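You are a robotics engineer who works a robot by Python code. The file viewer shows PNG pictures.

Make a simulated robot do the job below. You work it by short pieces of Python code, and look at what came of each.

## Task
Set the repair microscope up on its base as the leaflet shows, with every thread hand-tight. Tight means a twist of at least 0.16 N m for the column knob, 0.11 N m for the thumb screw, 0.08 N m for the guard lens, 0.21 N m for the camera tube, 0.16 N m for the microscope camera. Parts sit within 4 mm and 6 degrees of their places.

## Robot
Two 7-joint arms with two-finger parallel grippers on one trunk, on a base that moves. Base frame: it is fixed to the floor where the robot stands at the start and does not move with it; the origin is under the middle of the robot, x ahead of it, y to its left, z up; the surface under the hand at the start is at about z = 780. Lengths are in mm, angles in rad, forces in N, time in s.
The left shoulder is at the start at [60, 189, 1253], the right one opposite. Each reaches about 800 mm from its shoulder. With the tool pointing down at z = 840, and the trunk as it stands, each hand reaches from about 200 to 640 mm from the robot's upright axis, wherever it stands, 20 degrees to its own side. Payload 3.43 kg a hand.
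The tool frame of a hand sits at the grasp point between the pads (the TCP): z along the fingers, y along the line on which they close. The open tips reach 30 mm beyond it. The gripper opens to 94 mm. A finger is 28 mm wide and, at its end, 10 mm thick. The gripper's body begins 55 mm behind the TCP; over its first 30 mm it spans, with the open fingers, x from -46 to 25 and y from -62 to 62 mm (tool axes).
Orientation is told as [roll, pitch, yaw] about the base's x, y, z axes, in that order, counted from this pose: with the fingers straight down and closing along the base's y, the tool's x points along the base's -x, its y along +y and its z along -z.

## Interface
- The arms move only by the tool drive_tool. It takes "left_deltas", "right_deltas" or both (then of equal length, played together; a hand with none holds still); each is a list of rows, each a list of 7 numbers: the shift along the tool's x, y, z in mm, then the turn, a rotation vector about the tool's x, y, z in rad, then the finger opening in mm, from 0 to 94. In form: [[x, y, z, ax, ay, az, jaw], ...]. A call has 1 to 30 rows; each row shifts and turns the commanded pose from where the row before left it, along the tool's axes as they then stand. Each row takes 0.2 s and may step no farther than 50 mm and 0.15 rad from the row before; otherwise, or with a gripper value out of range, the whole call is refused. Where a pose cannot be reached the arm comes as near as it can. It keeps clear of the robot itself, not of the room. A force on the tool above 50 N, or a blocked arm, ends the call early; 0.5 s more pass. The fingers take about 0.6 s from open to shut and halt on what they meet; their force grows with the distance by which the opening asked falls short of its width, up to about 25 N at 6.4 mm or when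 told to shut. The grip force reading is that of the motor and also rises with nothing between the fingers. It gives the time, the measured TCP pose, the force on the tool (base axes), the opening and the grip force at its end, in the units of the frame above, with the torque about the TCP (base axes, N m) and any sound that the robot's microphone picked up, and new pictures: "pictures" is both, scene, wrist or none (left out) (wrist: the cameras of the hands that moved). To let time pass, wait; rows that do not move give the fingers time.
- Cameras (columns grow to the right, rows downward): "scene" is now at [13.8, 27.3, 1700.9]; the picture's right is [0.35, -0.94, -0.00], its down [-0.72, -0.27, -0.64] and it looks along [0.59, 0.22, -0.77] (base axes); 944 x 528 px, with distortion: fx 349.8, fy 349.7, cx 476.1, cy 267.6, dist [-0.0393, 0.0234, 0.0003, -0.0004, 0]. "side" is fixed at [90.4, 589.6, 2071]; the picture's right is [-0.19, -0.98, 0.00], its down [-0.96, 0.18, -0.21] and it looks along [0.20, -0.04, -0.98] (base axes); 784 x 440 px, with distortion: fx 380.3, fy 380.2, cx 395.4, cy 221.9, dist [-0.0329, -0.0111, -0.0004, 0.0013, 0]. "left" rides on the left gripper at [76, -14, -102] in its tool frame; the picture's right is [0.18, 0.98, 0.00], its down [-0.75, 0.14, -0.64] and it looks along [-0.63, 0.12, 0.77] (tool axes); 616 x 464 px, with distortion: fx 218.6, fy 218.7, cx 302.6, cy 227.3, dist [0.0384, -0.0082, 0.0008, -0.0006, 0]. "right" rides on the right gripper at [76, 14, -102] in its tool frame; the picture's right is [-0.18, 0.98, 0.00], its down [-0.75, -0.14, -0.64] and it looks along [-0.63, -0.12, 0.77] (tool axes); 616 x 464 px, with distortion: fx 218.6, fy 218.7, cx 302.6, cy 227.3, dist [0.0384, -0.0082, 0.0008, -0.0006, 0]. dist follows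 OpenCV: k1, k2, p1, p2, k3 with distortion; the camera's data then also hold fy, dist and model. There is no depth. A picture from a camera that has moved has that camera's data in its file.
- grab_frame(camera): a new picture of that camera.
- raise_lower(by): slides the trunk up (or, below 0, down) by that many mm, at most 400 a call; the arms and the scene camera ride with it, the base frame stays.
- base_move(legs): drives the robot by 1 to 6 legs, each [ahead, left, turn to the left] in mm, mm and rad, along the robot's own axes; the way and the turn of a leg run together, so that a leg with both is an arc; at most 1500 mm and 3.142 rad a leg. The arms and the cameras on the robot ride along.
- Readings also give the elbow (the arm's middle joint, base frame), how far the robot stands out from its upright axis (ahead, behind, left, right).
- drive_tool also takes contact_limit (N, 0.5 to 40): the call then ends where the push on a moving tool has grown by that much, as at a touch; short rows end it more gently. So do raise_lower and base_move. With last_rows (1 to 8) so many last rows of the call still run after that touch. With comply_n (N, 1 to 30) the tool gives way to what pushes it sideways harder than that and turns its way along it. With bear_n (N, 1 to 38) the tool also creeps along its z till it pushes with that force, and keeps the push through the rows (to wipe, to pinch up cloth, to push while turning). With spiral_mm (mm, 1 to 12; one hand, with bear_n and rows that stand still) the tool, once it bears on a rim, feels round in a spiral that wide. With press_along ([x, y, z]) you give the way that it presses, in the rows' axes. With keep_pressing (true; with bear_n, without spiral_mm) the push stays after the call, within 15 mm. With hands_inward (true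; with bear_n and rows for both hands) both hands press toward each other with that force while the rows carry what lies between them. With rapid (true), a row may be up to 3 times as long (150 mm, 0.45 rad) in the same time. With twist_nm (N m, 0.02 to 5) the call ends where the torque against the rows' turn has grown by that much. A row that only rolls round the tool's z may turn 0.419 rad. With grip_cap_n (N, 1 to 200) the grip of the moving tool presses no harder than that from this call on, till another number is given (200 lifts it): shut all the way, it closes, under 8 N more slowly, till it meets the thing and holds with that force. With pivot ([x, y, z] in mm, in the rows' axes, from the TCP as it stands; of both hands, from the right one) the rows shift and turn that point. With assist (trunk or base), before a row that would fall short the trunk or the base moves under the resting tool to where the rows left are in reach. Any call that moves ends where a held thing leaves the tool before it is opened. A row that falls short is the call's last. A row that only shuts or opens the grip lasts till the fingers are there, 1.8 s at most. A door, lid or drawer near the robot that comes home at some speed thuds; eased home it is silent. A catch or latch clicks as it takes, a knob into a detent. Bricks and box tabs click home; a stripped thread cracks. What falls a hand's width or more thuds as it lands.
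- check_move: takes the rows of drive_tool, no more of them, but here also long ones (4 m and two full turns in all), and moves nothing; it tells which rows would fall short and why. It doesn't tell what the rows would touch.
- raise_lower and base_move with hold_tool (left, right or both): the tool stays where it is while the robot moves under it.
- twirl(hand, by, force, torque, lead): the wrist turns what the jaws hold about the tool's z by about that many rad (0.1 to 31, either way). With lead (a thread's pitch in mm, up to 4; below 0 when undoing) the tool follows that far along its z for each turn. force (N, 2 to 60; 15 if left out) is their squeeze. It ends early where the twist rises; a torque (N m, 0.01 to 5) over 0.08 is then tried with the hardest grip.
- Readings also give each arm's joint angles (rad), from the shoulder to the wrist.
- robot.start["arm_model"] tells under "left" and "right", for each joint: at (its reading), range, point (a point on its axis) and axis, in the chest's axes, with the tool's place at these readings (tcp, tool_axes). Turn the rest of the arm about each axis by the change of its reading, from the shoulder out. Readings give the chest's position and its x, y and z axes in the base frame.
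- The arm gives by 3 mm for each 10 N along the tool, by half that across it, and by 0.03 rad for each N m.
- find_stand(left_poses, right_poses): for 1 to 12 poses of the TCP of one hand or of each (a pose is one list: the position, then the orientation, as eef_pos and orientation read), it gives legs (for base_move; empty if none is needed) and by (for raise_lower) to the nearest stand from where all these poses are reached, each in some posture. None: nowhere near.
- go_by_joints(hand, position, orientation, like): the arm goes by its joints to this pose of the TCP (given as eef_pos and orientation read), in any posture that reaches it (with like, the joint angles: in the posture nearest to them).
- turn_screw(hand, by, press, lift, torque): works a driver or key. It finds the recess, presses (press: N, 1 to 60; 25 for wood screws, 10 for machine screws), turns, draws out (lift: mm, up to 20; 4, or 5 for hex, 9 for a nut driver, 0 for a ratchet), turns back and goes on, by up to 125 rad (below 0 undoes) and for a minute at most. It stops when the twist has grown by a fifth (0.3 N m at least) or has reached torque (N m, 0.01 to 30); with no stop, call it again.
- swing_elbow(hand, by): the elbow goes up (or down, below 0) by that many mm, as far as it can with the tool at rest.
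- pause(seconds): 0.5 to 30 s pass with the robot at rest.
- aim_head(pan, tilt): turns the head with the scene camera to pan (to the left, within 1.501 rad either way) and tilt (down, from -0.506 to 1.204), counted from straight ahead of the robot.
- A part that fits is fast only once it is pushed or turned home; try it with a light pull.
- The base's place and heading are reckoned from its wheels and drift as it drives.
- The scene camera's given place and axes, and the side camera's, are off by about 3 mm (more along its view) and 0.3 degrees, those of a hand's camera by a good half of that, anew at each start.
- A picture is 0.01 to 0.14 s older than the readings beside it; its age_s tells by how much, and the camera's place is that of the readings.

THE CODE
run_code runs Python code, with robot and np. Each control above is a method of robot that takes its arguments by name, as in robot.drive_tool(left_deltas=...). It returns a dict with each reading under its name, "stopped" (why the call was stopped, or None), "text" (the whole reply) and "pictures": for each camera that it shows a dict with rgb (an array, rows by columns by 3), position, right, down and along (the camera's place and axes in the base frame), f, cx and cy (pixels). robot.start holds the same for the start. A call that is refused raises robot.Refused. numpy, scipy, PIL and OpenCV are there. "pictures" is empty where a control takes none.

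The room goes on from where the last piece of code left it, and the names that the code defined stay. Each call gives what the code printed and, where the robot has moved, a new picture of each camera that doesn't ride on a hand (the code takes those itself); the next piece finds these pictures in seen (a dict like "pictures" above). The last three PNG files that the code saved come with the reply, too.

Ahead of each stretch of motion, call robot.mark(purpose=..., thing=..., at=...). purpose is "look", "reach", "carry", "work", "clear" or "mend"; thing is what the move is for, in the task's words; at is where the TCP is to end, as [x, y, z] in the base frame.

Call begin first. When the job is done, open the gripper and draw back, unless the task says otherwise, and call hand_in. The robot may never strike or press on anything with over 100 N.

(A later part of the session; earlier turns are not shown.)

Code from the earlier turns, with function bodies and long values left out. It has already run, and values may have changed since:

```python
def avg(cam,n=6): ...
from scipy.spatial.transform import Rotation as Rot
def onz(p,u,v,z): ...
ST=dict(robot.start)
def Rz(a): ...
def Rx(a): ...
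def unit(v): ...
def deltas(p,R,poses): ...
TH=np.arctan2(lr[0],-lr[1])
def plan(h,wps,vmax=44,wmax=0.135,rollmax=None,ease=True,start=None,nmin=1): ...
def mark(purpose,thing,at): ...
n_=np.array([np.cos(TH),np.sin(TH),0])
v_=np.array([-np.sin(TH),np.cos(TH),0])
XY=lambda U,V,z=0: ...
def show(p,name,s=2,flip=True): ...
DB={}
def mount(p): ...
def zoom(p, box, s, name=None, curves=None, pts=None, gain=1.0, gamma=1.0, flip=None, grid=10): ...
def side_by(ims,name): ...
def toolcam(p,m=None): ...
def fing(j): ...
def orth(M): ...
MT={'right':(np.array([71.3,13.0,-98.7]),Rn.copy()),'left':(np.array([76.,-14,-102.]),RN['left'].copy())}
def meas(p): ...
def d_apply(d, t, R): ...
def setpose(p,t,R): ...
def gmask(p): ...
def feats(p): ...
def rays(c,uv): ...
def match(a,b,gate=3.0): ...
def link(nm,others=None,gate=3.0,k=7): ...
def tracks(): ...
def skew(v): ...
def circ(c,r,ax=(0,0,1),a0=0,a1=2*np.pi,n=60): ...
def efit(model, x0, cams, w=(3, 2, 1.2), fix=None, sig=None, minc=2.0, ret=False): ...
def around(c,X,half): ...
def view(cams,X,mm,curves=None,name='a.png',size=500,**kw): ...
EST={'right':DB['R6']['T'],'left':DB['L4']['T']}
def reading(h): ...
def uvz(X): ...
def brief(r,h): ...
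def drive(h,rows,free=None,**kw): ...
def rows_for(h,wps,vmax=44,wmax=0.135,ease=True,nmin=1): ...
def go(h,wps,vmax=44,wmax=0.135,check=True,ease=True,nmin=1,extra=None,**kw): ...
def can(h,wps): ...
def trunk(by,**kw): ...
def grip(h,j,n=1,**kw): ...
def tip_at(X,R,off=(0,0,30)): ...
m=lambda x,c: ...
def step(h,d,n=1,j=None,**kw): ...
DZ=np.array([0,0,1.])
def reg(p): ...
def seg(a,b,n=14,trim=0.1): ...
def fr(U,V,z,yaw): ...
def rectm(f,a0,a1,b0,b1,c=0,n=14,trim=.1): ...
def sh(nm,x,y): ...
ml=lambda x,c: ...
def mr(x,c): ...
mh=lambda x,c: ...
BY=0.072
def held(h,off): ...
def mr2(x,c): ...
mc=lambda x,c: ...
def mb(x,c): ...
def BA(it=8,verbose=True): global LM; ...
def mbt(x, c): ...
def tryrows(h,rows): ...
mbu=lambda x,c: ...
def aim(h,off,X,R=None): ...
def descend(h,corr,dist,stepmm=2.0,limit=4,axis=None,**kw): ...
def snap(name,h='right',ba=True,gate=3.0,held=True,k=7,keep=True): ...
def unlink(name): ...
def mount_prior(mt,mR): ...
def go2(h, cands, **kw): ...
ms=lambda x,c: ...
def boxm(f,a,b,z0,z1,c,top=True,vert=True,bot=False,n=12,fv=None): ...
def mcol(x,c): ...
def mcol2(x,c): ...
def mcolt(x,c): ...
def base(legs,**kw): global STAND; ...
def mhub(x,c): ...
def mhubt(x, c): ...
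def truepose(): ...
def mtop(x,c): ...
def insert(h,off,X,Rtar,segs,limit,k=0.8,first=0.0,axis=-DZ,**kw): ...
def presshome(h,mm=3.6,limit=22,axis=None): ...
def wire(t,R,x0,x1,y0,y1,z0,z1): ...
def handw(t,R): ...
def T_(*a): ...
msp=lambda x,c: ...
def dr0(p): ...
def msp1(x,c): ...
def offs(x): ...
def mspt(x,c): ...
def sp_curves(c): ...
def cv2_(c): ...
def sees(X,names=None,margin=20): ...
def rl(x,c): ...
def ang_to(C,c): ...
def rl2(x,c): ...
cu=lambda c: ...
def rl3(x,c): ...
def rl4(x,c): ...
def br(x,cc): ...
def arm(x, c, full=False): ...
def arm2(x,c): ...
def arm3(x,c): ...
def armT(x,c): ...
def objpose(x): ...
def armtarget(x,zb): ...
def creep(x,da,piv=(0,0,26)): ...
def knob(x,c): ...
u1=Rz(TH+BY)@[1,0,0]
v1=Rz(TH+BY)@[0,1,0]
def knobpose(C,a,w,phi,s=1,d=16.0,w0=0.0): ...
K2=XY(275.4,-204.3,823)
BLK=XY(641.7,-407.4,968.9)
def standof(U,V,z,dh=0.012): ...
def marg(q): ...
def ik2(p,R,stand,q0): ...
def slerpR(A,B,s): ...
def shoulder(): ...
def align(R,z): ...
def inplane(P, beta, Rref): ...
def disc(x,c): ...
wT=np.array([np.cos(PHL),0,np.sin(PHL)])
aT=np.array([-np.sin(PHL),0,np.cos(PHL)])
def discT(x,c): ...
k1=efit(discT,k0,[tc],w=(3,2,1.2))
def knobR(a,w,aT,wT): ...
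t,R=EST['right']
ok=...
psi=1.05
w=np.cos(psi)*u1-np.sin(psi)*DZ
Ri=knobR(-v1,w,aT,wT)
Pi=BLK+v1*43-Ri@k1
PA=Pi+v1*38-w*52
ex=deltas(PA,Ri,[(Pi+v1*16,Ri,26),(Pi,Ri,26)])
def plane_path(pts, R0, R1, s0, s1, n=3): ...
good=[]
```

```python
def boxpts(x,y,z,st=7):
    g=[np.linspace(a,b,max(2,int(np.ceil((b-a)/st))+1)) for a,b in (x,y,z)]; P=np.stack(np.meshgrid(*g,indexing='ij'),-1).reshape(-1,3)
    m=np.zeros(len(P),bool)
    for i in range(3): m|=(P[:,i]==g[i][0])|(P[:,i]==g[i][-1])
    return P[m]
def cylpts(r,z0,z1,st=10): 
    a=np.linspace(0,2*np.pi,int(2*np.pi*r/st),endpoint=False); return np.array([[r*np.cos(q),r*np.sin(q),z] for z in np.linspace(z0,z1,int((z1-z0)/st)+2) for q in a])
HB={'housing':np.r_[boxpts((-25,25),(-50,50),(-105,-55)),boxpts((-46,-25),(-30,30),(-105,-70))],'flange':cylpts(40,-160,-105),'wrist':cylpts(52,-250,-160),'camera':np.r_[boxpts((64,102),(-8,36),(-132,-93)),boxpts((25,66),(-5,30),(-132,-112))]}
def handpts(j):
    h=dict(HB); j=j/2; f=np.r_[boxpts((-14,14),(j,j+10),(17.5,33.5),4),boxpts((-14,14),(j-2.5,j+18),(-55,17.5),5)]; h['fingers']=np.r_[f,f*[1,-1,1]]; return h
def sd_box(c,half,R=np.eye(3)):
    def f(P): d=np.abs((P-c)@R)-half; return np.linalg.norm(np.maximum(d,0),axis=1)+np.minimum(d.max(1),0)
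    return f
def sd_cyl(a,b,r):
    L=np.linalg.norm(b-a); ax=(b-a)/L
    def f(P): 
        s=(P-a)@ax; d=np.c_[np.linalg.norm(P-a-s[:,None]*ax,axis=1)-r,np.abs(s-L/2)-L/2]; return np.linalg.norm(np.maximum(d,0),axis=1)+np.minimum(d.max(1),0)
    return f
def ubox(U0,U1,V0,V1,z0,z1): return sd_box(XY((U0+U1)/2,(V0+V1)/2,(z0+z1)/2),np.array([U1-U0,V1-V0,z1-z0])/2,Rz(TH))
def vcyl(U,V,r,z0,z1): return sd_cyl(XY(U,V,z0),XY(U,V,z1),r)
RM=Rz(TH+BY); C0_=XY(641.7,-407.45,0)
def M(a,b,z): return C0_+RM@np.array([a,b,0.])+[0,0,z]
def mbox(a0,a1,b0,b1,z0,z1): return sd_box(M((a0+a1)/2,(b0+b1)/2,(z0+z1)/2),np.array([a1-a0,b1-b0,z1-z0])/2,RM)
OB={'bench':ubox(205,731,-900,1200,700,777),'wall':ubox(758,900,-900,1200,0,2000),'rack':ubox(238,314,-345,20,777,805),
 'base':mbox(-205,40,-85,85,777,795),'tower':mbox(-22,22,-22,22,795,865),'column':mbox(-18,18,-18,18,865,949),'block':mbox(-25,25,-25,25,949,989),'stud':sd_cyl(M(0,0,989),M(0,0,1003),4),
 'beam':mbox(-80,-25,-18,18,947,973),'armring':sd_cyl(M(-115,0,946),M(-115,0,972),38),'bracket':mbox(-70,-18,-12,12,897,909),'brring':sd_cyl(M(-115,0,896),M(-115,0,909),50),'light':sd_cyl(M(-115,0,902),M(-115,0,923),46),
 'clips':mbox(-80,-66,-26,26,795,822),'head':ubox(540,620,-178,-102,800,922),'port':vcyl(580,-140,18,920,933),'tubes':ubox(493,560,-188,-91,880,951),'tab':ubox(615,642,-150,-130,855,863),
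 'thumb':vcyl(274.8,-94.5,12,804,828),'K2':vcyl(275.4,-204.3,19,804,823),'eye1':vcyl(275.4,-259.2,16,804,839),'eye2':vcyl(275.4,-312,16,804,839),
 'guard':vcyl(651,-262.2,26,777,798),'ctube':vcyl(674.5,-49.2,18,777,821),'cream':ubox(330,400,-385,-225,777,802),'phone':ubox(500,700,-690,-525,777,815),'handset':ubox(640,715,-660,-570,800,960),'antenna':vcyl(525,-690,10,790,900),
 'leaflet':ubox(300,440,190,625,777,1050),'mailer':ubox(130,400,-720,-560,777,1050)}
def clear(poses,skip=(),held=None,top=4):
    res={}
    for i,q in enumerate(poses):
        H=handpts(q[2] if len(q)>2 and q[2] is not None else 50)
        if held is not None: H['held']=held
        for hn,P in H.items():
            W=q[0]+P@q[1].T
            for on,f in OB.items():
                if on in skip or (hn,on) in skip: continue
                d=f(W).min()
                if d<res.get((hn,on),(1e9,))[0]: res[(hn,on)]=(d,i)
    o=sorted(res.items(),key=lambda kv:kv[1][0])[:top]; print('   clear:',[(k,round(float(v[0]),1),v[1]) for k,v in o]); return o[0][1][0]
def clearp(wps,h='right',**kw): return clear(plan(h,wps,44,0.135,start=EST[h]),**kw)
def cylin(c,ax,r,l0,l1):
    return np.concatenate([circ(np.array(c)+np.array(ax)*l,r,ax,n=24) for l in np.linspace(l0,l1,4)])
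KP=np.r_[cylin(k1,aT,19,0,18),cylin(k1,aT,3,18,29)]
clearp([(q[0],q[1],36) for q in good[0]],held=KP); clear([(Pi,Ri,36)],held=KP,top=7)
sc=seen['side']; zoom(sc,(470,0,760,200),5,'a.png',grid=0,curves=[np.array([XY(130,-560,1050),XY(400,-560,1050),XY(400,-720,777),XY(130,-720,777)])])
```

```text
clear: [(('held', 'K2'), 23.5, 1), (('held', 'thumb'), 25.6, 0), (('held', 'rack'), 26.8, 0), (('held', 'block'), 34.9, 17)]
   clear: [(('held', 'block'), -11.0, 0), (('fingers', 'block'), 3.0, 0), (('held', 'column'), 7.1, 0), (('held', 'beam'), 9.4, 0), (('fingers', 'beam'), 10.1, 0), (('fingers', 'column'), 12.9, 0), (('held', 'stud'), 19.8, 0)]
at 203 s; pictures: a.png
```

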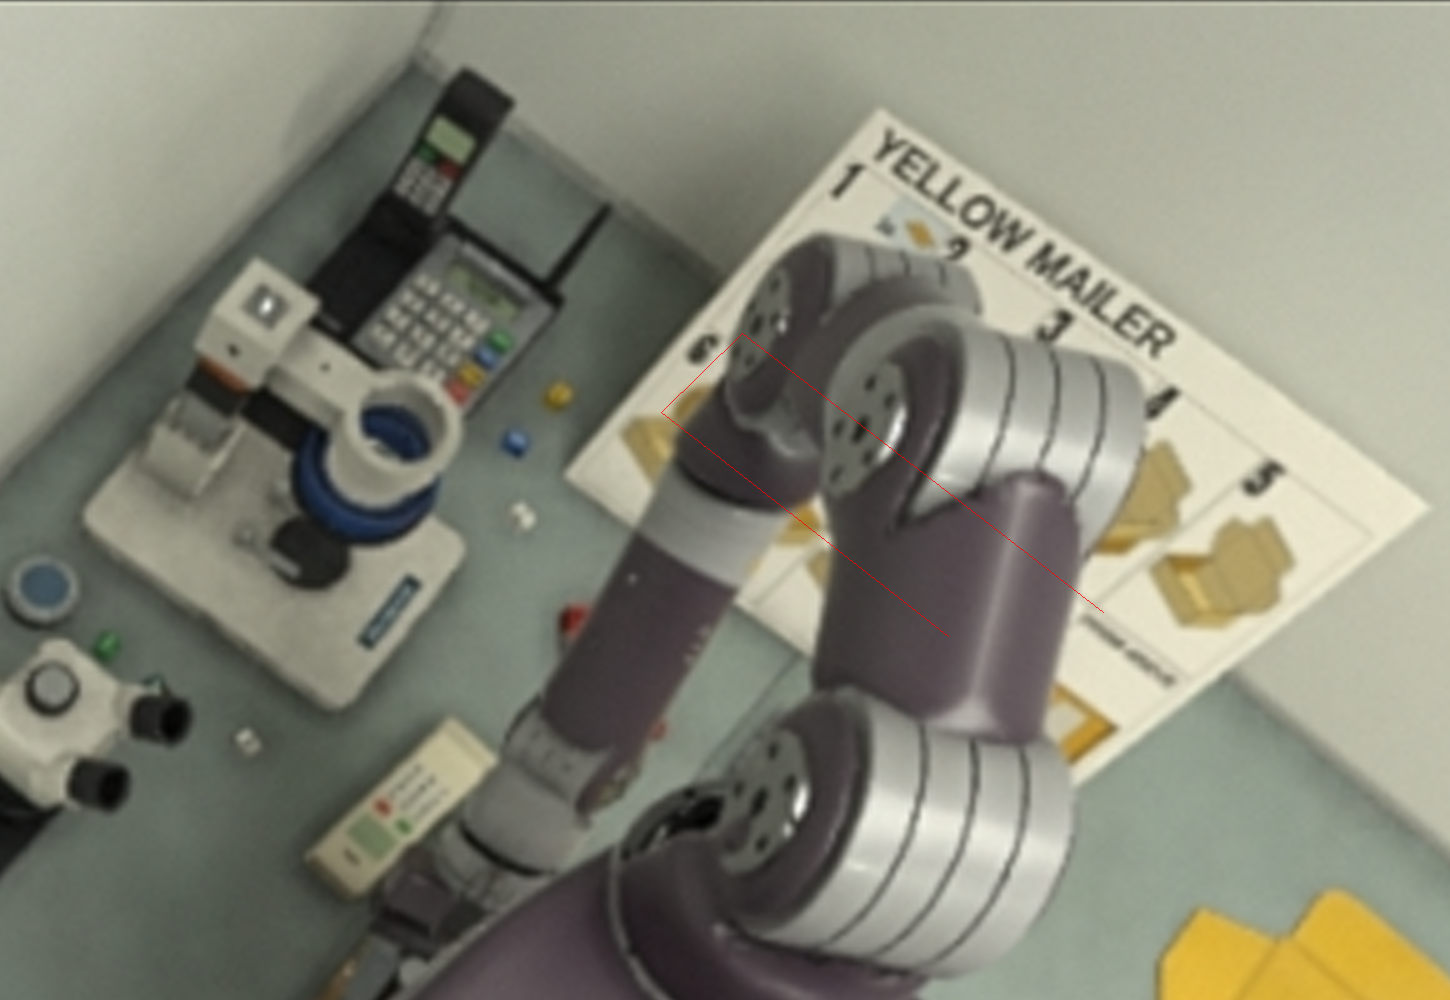

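```python
print(uvz(onz(sc,582.7,94.3,780)),uvz(onz(sc,645.5,21.1,1046)),uvz(onz(sc,756,101,1046)))
r=go('right',good[0])
c=snap('R71',ba=False); show(DB['R71'],'a.png',2.5)
```

```text
[ 423.697 -623.831  780.   ] [ 428.979 -766.038 1046.   ] [   8.869 -780.976 1046.   ]
right t 207.7 uvz [ 604.8 -309.1 1023.4] ori [ 0.729 -0.726 -2.032] F [-0.3  0.3 -1.4] T [ 0.01 -0.01  0.  ] w 35.7 g 24.5 q [ 0.12  1.08  0.29  1.91  0.93 -1.06  0.78] chest 1339.2 
   >> stops so far: 1, the hardest at 74 N
   read-pred [1.5 0.2 0.2] [-1. -1.  2.]
   est [ 604.02 -309.18 1023.3 ] [ 0.728 -0.726 -2.032]
at 208 s; pictures: scene, side, a.png
```

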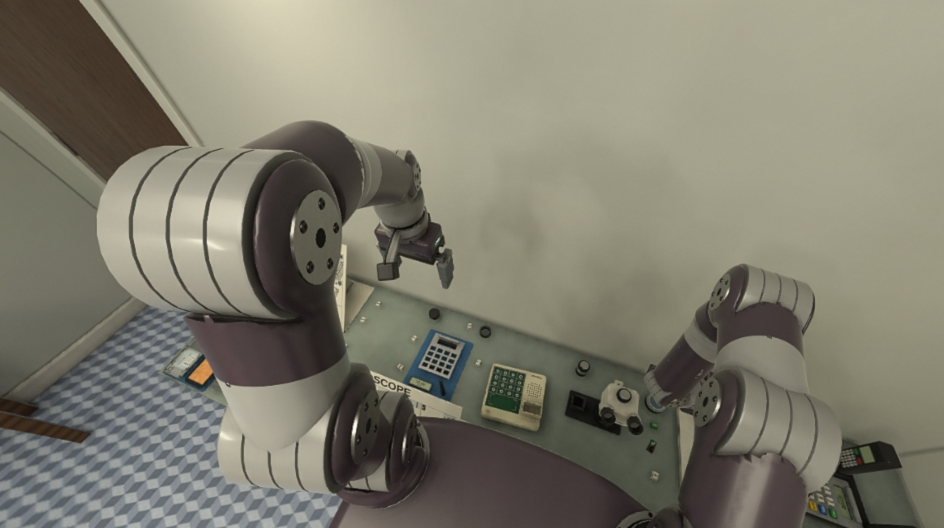

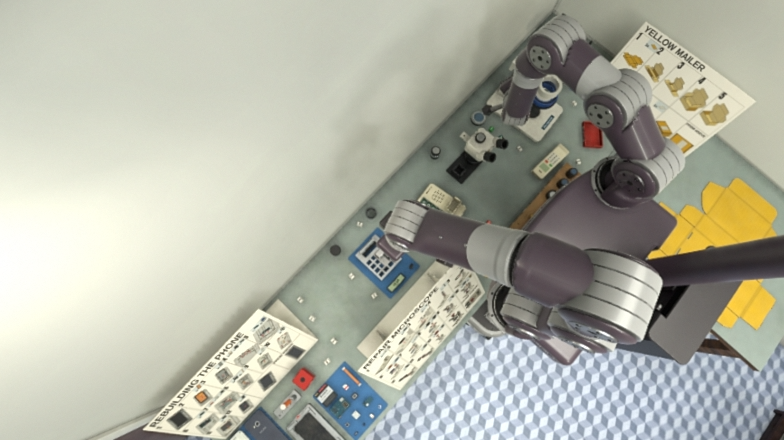

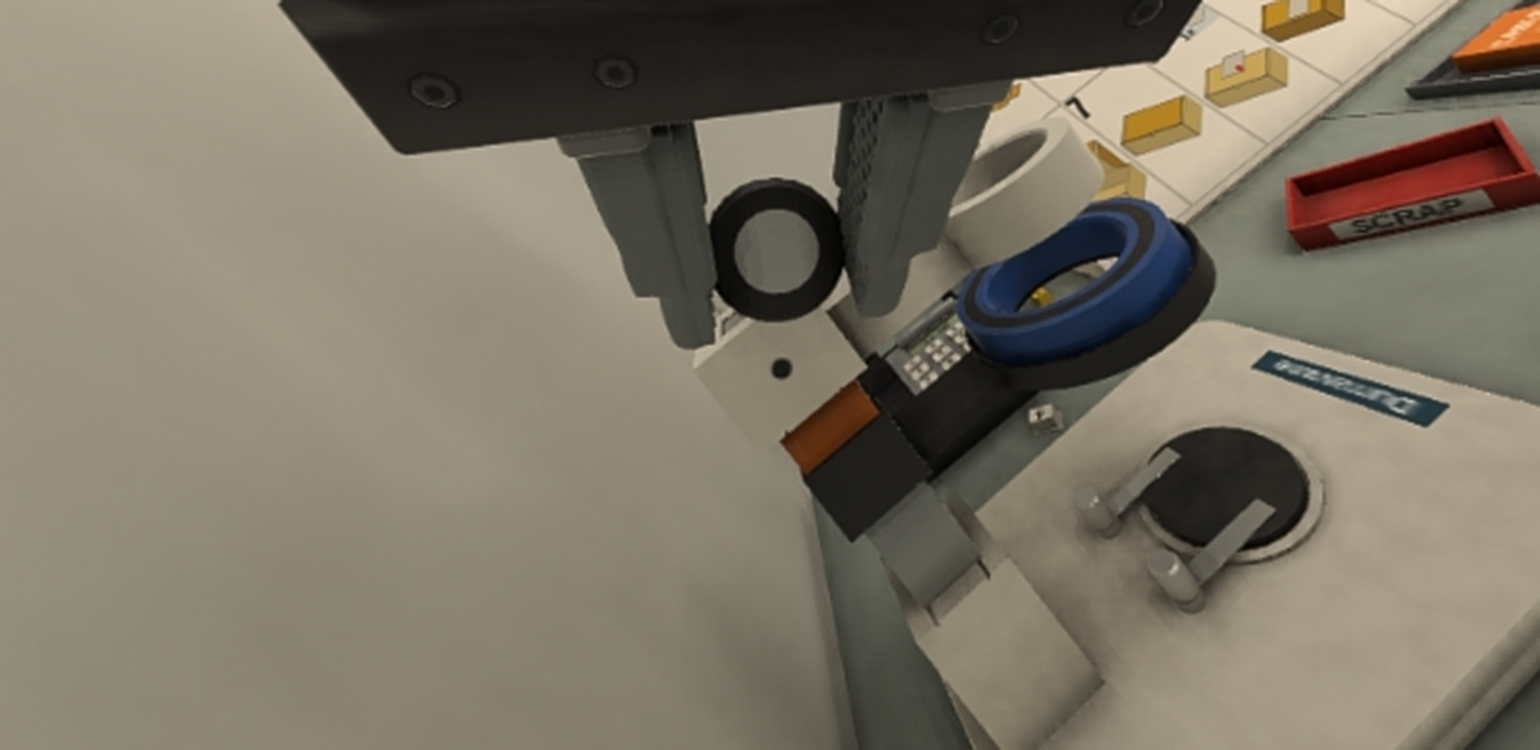

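```python
def MX(x):
    Rr=Rot.from_rotvec(x[3:6]).as_matrix(); o=M(0,0,969)
    return lambda a,b,z: o+RM@(np.array(x[:3])+Rr@np.array([a,b,z-969.0]))
def sidem(x,c,sg=1):
    f=MX(x); b=18*sg
    cu=[seg(f(-18,b,929),f(18,b,929)),seg(f(18,b,930),f(18,b,946)),seg(f(18,b,900),f(18,b,928)),seg(f(-18,b,930),f(-18,b,946)),seg(f(-18,b,899),f(18,b,899)),
        seg(f(-18,25*sg,949),f(18,25*sg,949)),
        np.array([f(3.5*np.cos(q),25*sg,969+3.5*np.sin(q)) for q in np.linspace(0,6.28,24)])]
    return cu
view([c],M(0,20,930),75,lambda c:sidem(np.zeros(6),c)+rectm(lambda a,b,cc:M(a,22,b),-22,22,795,865,trim=0)+[circ(M(-115,0,799),26)],size=900)
```

```text
at 208 s; pictures: a.png
```

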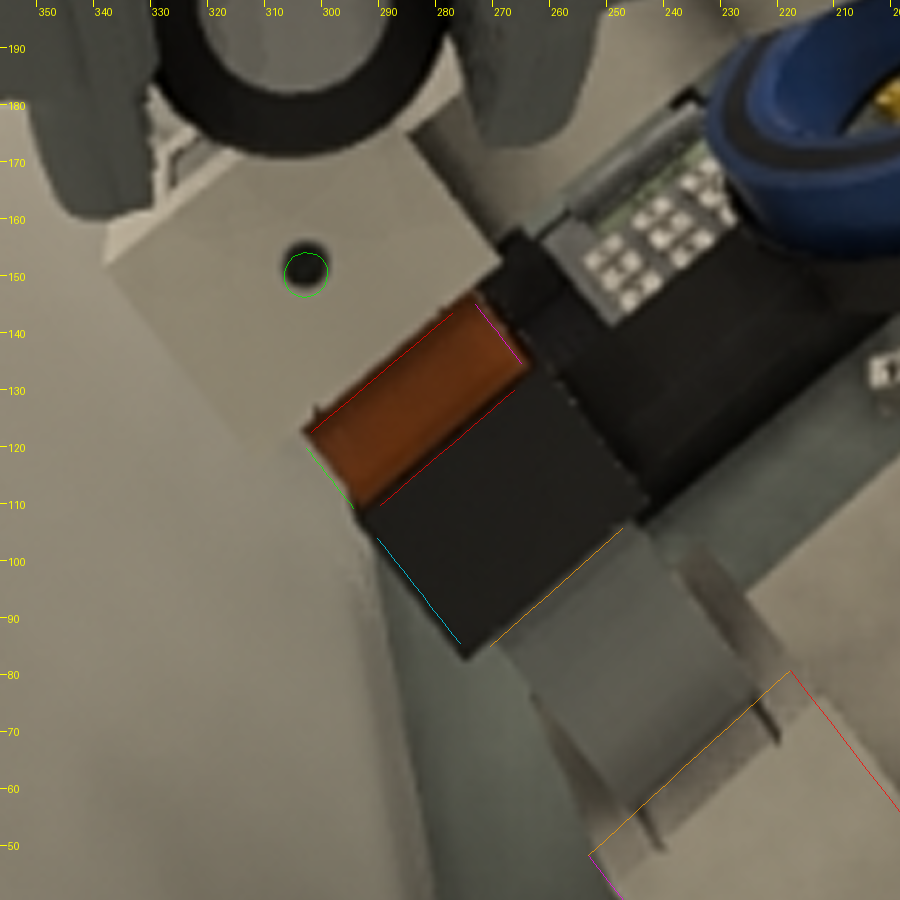

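```python
def lm(p,sh_=(0,0,0),sg=1,hole=True):
    f=lambda a,b,z:M(a+sh_[0],b*sg+sh_[1],z+sh_[2])
    cu=[seg(f(p[0],19,901),f(p[0],19,927),16),seg(f(-18,19,p[1]),f(18,19,p[1]),20),seg(f(-16,19,p[2]),f(16,19,p[2]),20),seg(f(p[3],18,931),f(p[3],18,943),10),seg(f(p[4],18,931),f(p[4],18,943),10)]
    if hole: cu+=[np.array([f(p[5]+p[7]*np.cos(q),25,p[6]+p[7]*np.sin(q)) for q in np.linspace(0,6.28,24)])]
    return cu
LP=efit(lambda x,c:lm(x),[19,899,930.5,18,-19,-1,970,3.5],[c],w=(2.5,1.5,1.2))
view([c],M(0,20,940),55,lambda c:lm(LP),size=700,name='b.png')
tc=toolcam(DB['R71'],MT['right']); k2=efit(discT,k1,[tc],w=(2,1.2))
HL=M(LP[5],25,LP[6]); tipT=k1+aT*29
r=go('right',[(*aim('right',tipT,HL+v1*16-w*6,Ri),26),(*aim('right',tipT,HL+v1*7,Ri),26)],vmax=22)
c=snap('R72',ba=False); show(DB['R72'],'a.png',2.5)
view([c],M(0,20,940),55,lambda c:lm(LP),size=700,name='c.png')
```

```text
fit [ 19.083 900.387 931.505  17.166 -19.113  -0.964 970.359   3.624] n 97 med 0.07
   fit [-4.475  0.107 21.958] n 50 med 0.06
right t 209.1 uvz [ 629.5 -328.7  981.4] ori [ 0.729 -0.726 -2.032] F [ 0.4 -0.3 -0.1] T [-0.01 -0.    0.03] w 35.7 g 24.5 q [ 0.16  1.24  0.26  1.72  0.92 -1.02  0.72] chest 1339.2 
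   >> stops so far: 1, the hardest at 74 N
   read-pred [-0.1 -1.2  1.9] [-1. -1.  2.]
   est [ 629.53 -327.79  980.01] [ 0.728 -0.726 -2.032]
at 209 s; pictures: scene, side, b.png, a.png, c.png
```

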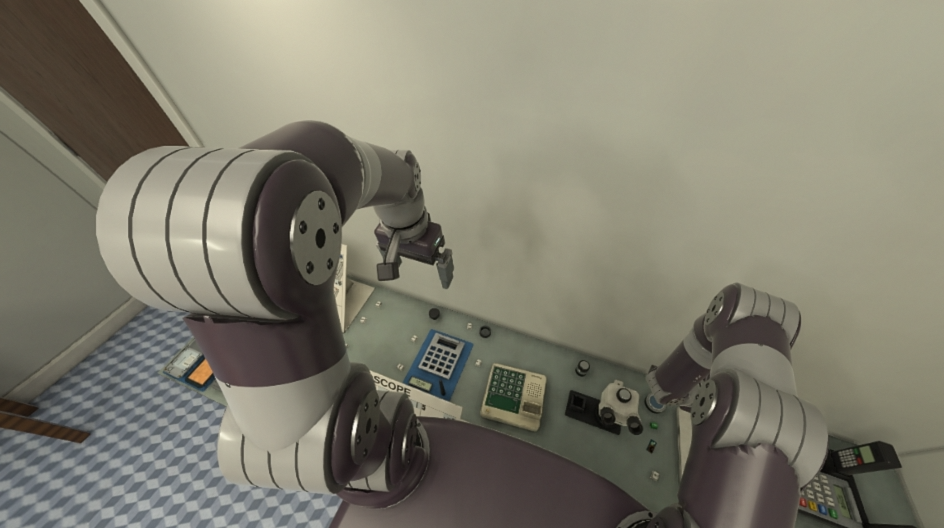

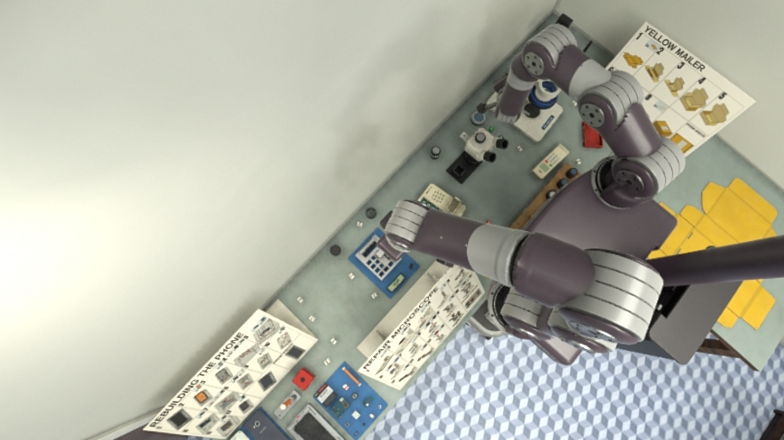

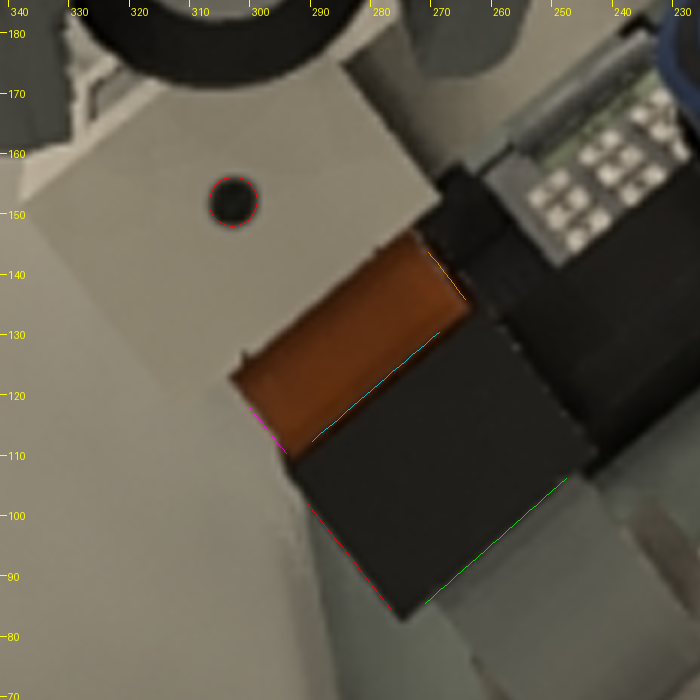

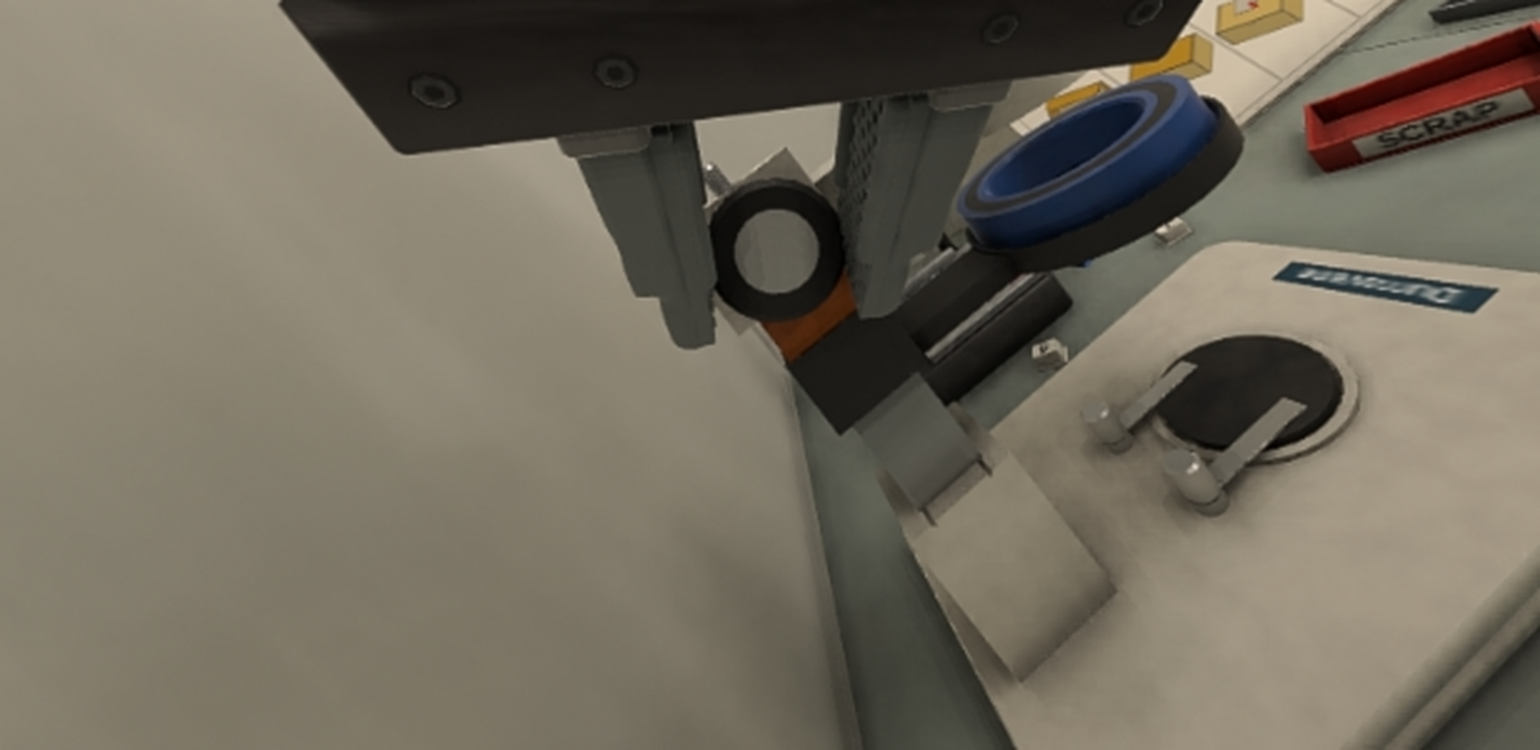

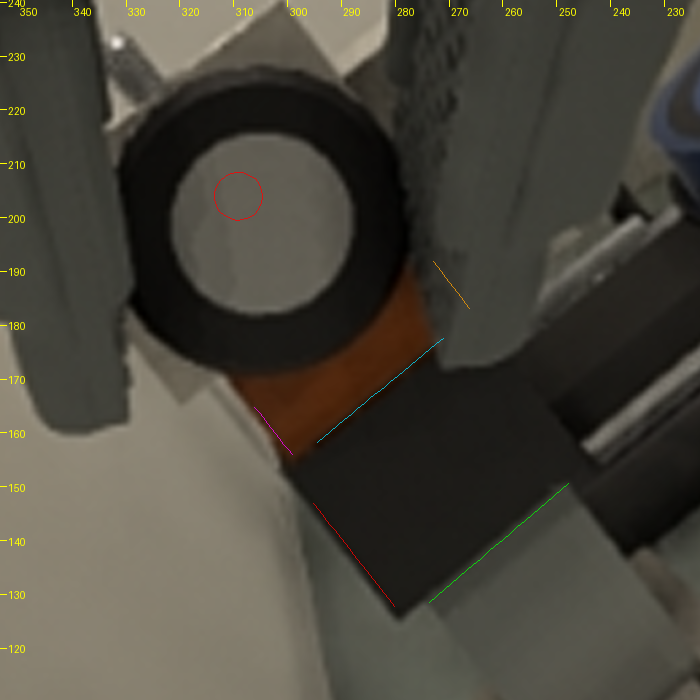

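```python
s1=efit(lambda x,c:lm(LP,(x[0],0,x[1]),hole=False)[:4],[0,0],[c],w=(2.5,1.5,1.2))
print('hole by hub',LP[5]+s1[0],LP[6]+s1[1])
def blkc(x,c,sg=1):
    f=lambda a,z:M(x[0]+a*np.cos(x[2])-z*np.sin(x[2]),25*sg+x[3],x[1]+a*np.sin(x[2])+z*np.cos(x[2]))
    return [seg(f(-24,20),f(-12,20),10,0),seg(f(-25,19),f(-25,8),10,0),seg(f(24,-20),f(19,-20),6,0),seg(f(25,-19),f(25,-9),10,0)]
s2=efit(blkc,[LP[5],LP[6],0.015,0],[c],w=(2.5,1.5,1.2),sig=[5,5,.01,1.5])
tip=held('right',tipT); print('tip',RM.T@(tip-C0_))
view([c],M(0,25,969),40,lambda c:blkc(s2,c),size=800,gamma=.7)
```

```text
fit [0.948 0.552] n 64 med 0.19
hole by hub -0.01621666490597584 970.9104053910394
   fit [  0.311 970.06    0.011  -3.145] n 40 med 0.04
tip [ -0.986  31.71  970.836]
at 209 s; pictures: a.png
```

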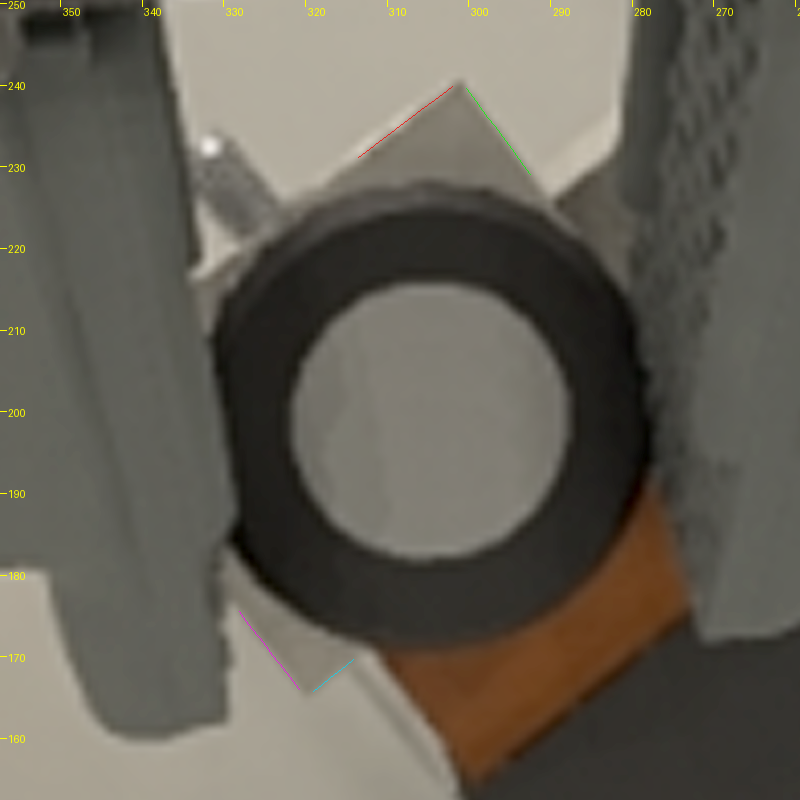

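```python
HL=M(0.05,25,970.6)
r=insert('right',tipT,HL,Ri,[(1,1.5),(14,1.2)],5,k=0.85,first=1.5,axis=-v1)
print(RM.T@(held('right',tipT)-C0_), RM.T@np.array(ST['right_contact_force']))
c=snap('R73',ba=False); tc=toolcam(DB['R73'],MT['right']); k2=efit(discT,k1,[tc],w=(2,1.2))
s2=efit(blkc,[0,970.5,0.015,0],[c],w=(2.5,1.5,1.2),fix=[3],sig=[5,5,.01,1.5])
view([c],M(0,25,969),40,lambda c:blkc(s2,c),size=800,gamma=.7)
```

```text
corr [ 1.033  0.075 -0.236] [ 0.  0. -0.]
right t 212.3 uvz [ 630.8 -341.4  982. ] ori [ 0.728 -0.724 -2.03 ] F [ 0.4  2.8 -1.5] T [0.09 0.02 0.  ] w 35.7 g 24.3 q [ 0.2   1.24  0.26  1.7   0.88 -1.01  0.7 ] chest 1339.2 STOP stopped in row 14 (right hand): the force on the tool changed by as much as was asked; the commanded pose now lies on the row's line, as far along as the tool got
   >> stops so far: 1, the hardest at 74 N | stopped in row 14 (right hand): the force on the tool changed by as much as was asked; the commanded pose now lies on the row's line, as far along as the tool got
[ -0.586  18.059 972.766] [ 0.569  2.808 -1.5  ]
   est [ 630.78 -341.41  982.  ] [ 0.728 -0.724 -2.03 ]
   fit [-4.492  0.098 21.982] n 50 med 0.06
   fit [ -0.592 971.621  -0.025   0.   ] n 35 med 0.14
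at 212 s; pictures: scene, side, a.png
```

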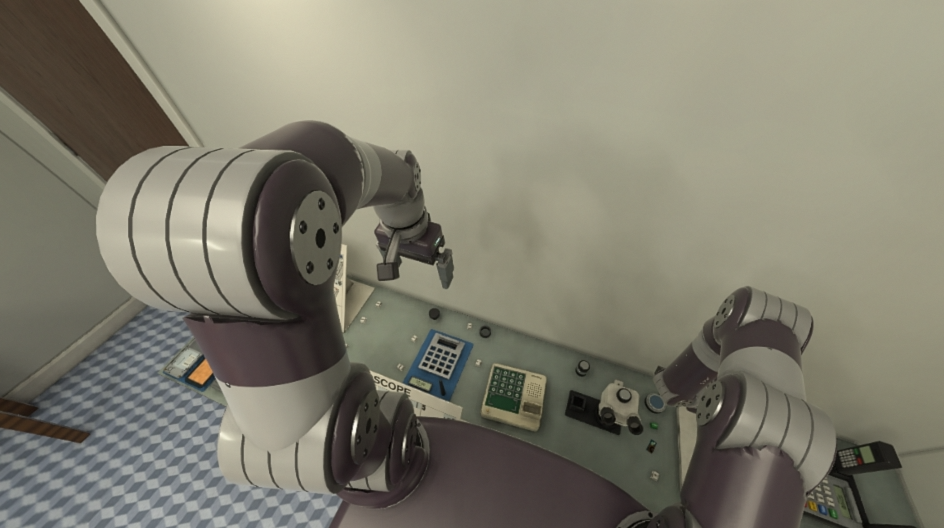

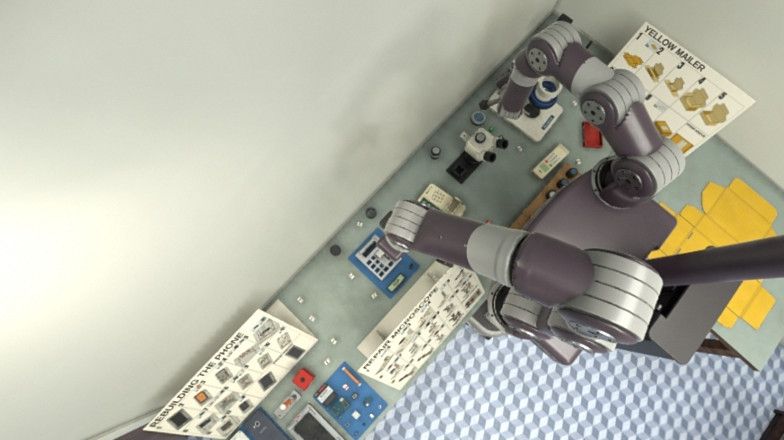

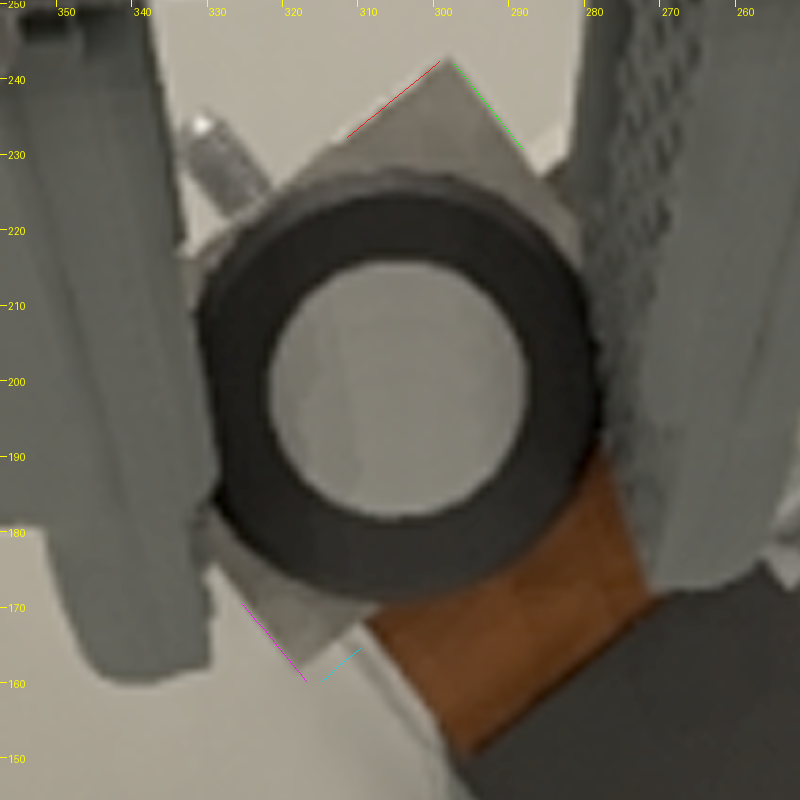

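```python
mark('work','focus knob',EST['right'][0]-v1*4)
def extra(r): return [l for l in r['text'].split('\n') if any(k in l for k in('sound','right_mean','hear','click','micro'))]
s0=avg('scene',4)
j=26; dn=EST['right'][1].T@(-v1)
r=drive('right',[[*(dn*0.8),0,0,0,j]]*9+[[0,0,0,0,0,0,j]]*2,contact_limit=7); print(extra(r))
print(RM.T@(held('right',tipT)-C0_), RM.T@np.array(ST['right_contact_force']))
c=snap('R74',ba=False); tc=toolcam(DB['R74'],MT['right']); k2=efit(discT,k1,[tc],w=(2,1.2))
s2=efit(blkc,[0,971,0.015,-3],[c],w=(3.5,2,1.2),sig=[5,5,.01,3])
side_by([zoom(DB[n]['c'],(150,20,360,260),3.5) for n in ('R73','R74')],'a.png')
```

```text
right t 214.8 uvz [ 631.3 -347.3  979.6] ori [ 0.728 -0.724 -2.032] F [-1.1  1.7 -0.5] T [ 0.05  0.01 -0.06] w 35.7 g 25.1 q [ 0.22  1.25  0.25  1.7   0.87 -1.01  0.69] chest 1339.2 
   >> heard: snap | stops so far: 1, the hardest at 74 N
   read-pred [ 0.   1.3 -2.4] [ 0. -0. -2.]
['right_mean force: [-1.27, 1.23, -0.19]', 'heard: snap']
[ -0.58   11.187 972.166] [-0.984  1.77  -0.5  ]
   est [ 631.3  -348.26  981.4 ] [ 0.728 -0.724 -2.03 ]
   fit [-4.501  0.101 21.99 ] n 50 med 0.07
   fit [ -0.564 971.957   0.012  -3.83 ] n 40 med 0.06
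at 215 s; pictures: scene, side, a.png
```

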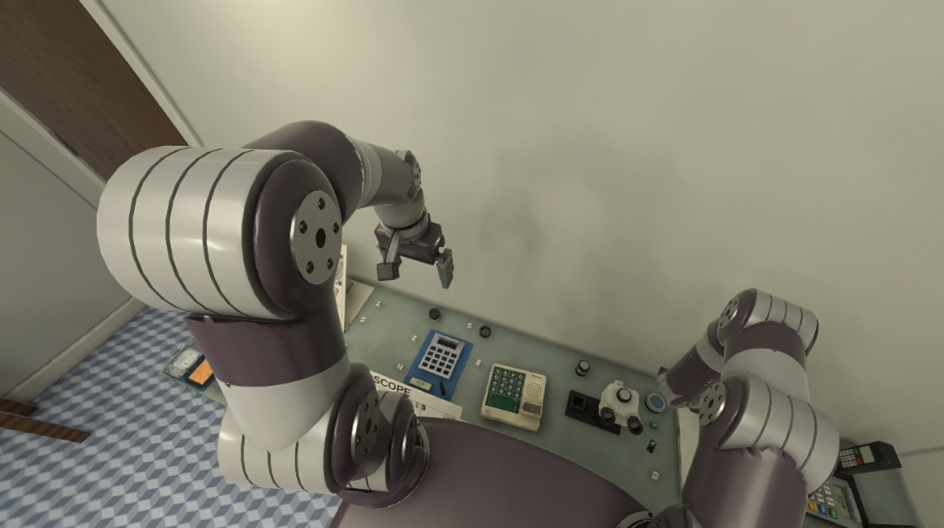

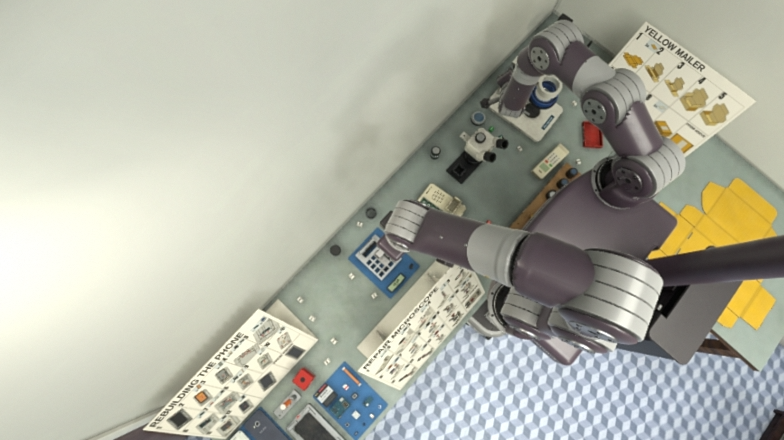

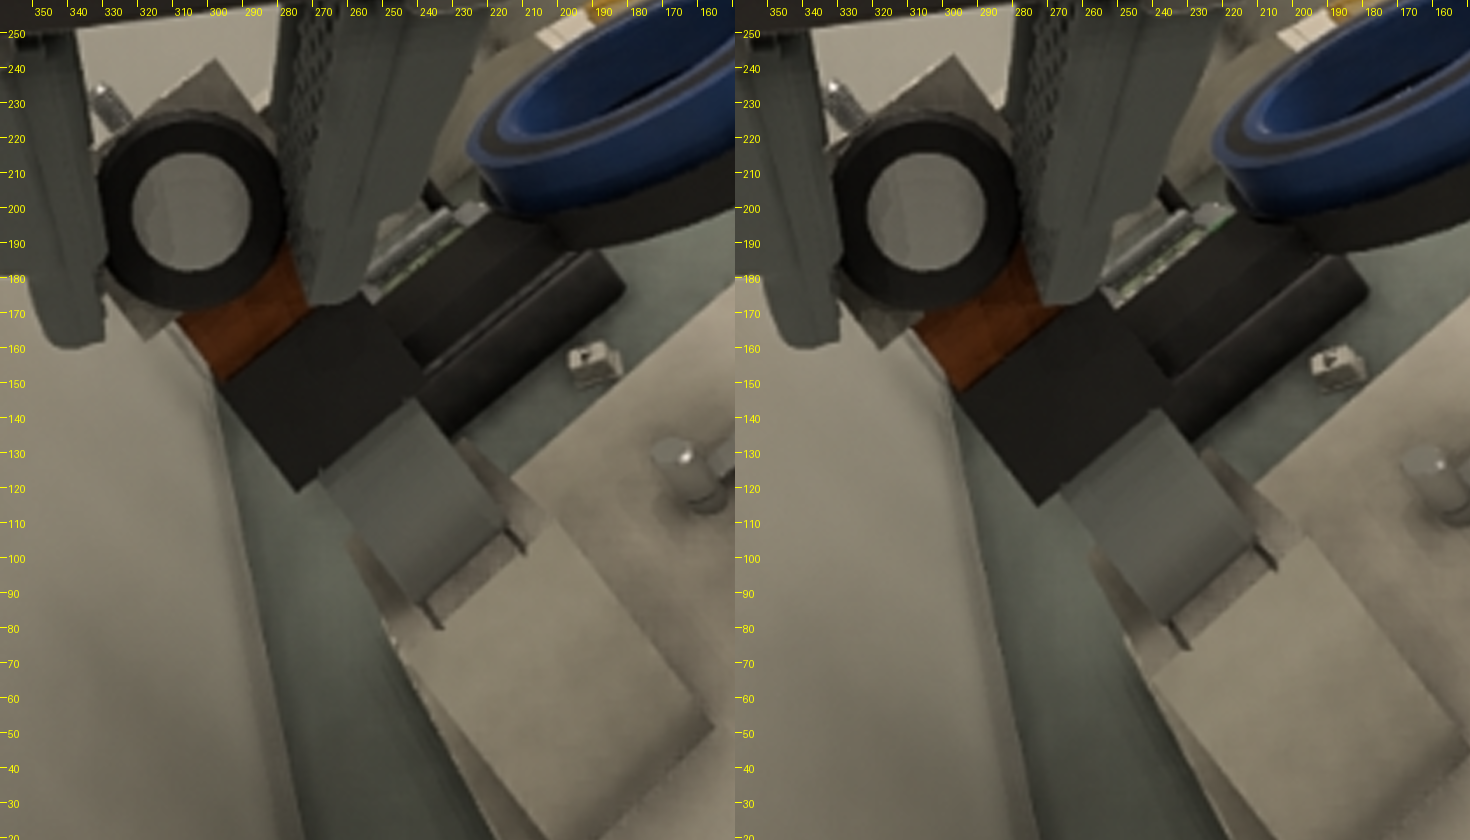

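```python
r=drive('right',[[*(-dn*0.9),0,0,0,j]]*5,contact_limit=4); print(extra(r), RM.T@np.array(ST['right_contact_force']))
OB['kL']=sd_cyl(M(0,25,969),M(0,43.5,969),19)
a_=np.arctan2(142,266); OB['mailer']=sd_box(XY(215,-700,913),np.array([215,6,151]),Rz(TH)@Rx(a_))
print(OB['mailer'](np.array([XY(424,-624,780),XY(429,-766,1046)])))
for phi in (0.95,1.05):
  for az in np.radians([-60,-30,0,20,35,50,65,90]):
    w=-(np.cos(az)*n_+np.sin(az)*v_); p,R=knobpose(K2,-DZ,w,phi,w0=1.5); print(phi,round(np.degrees(az)),end=' ')
    clear([(p,R,46)],skip=(('fingers','K2'),('fingers','rack')),top=2)
    q,e=ik2(p,R,standof(165,64,1280),[0,1,1,1.3,0,.6,0]); print('        ',q.round(2),round(e,1))
```

```text
right t 216.4 uvz [ 631.3 -346.6  980.2] ori [ 0.729 -0.727 -2.032] F [-0.  -1.2  0.4] T [-0.02  0.03 -0.04] w 35.7 g 24.8 q [ 0.22  1.25  0.26  1.69  0.87 -1.01  0.69] chest 1339.2 STOP stopped in row 5 (right hand): the force on the tool changed by as much as was asked; the commanded pose now lies on the row's line, as far along as the tool got
   >> stops so far: 1, the hardest at 74 N | stopped in row 5 (right hand): the force on the tool changed by as much as was asked; the commanded pose now lies on the row's line, as far along as the tool got
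[] [-0.121 -1.215  0.4  ]
[ 2.119 -1.   ]
0.95 -60    clear: [(('fingers', 'eye1'), -3.5, 0), (('housing', 'eye2'), 9.4, 0)]
         [ 1.05  1.4   0.45  1.49  0.01  0.75 -0.  ] 0.0
0.95 -30    clear: [(('fingers', 'eye1'), -9.5, 0), (('fingers', 'bench'), 30.0, 0)]
         [ 0.7   1.4   0.46  1.51 -0.2   0.73  0.06] 0.0
0.95 0    clear: [(('wrist', 'tubes'), -12.6, 0), (('fingers', 'eye1'), -2.1, 0)]
         [ 0.34  1.35  0.58  1.5  -0.43  0.68  0.15] 0.0
0.95 20    clear: [(('wrist', 'tubes'), -14.4, 0), (('fingers', 'eye1'), 1.6, 0)]
         [ 0.09  1.3   0.71  1.47 -0.59  0.65  0.23] 0.0
0.95 35    clear: [(('fingers', 'eye1'), 2.2, 0), (('wrist', 'tubes'), 2.4, 0)]
         [-0.12  1.27  0.8   1.46 -0.71  0.62  0.31] 0.0
0.95 50    clear: [(('fingers', 'eye1'), 8.4, 0), (('fingers', 'cream'), 21.5, 0)]
         [-0.34  1.28  0.83  1.5  -0.84  0.58  0.42] 0.0
0.95 65    clear: [(('housing', 'thumb'), 14.1, 0), (('fingers', 'eye1'), 16.0, 0)]
         [-0.59  1.3   0.87  1.52 -0.95  0.53  0.54] 0.0
0.95 90    clear: [(('housing', 'thumb'), 13.2, 0), (('fingers', 'eye1'), 27.7, 0)]
         [-1.12  1.34  0.9   1.57 -1.02  0.42  0.71] 0.0
1.05 -60    clear: [(('fingers', 'eye1'), -7.2, 0), (('housing', 'eye2'), 2.5, 0)]
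         [ 1.05  1.7  -0.02  1.67  0.01  0.85 -0.  ] 0.0
1.05 -30    clear: [(('fingers', 'eye1'), -9.4, 0), (('wrist', 'brring'), 24.5, 0)]
         [ 0.69  1.65  0.08  1.63 -0.19  0.84  0.05] 0.0
1.05 0    clear: [(('wrist', 'tubes'), -20.5, 0), (('fingers', 'eye1'), -2.1, 0)]
         [ 0.32  1.58  0.24  1.61 -0.39  0.78  0.12] 0.0
1.05 20    clear: [(('wrist', 'tubes'), -32.8, 0), (('fingers', 'eye1'), 2.9, 0)]
         [ 0.06  1.54  0.36  1.61 -0.53  0.73  0.21] 0.0
1.05 35    clear: [(('wrist', 'tubes'), -8.1, 0), (('fingers', 'eye1'), 4.0, 0)]
         [-0.15  1.46  0.55  1.53 -0.62  0.71  0.26] 0.0
1.05 50    clear: [(('fingers', 'eye1'), 10.7, 0), (('housing', 'thumb'), 16.4, 0)]
         [-0.37  1.42  0.67  1.51 -0.71  0.67  0.33] 0.0
1.05 65    clear: [(('housing', 'thumb'), 6.3, 0), (('fingers', 'eye1'), 18.3, 0)]
         [-0.63  1.38  0.8   1.46 -0.76  0.64  0.39] 0.0
1.05 90    clear: [(('housing', 'thumb'), 2.7, 0), (('housing', 'rack'), 25.7, 0)]
         [-1.16  1.4   0.88  1.48 -0.73  0.52  0.46] 0.0
at 216 s; pictures: scene, side
```

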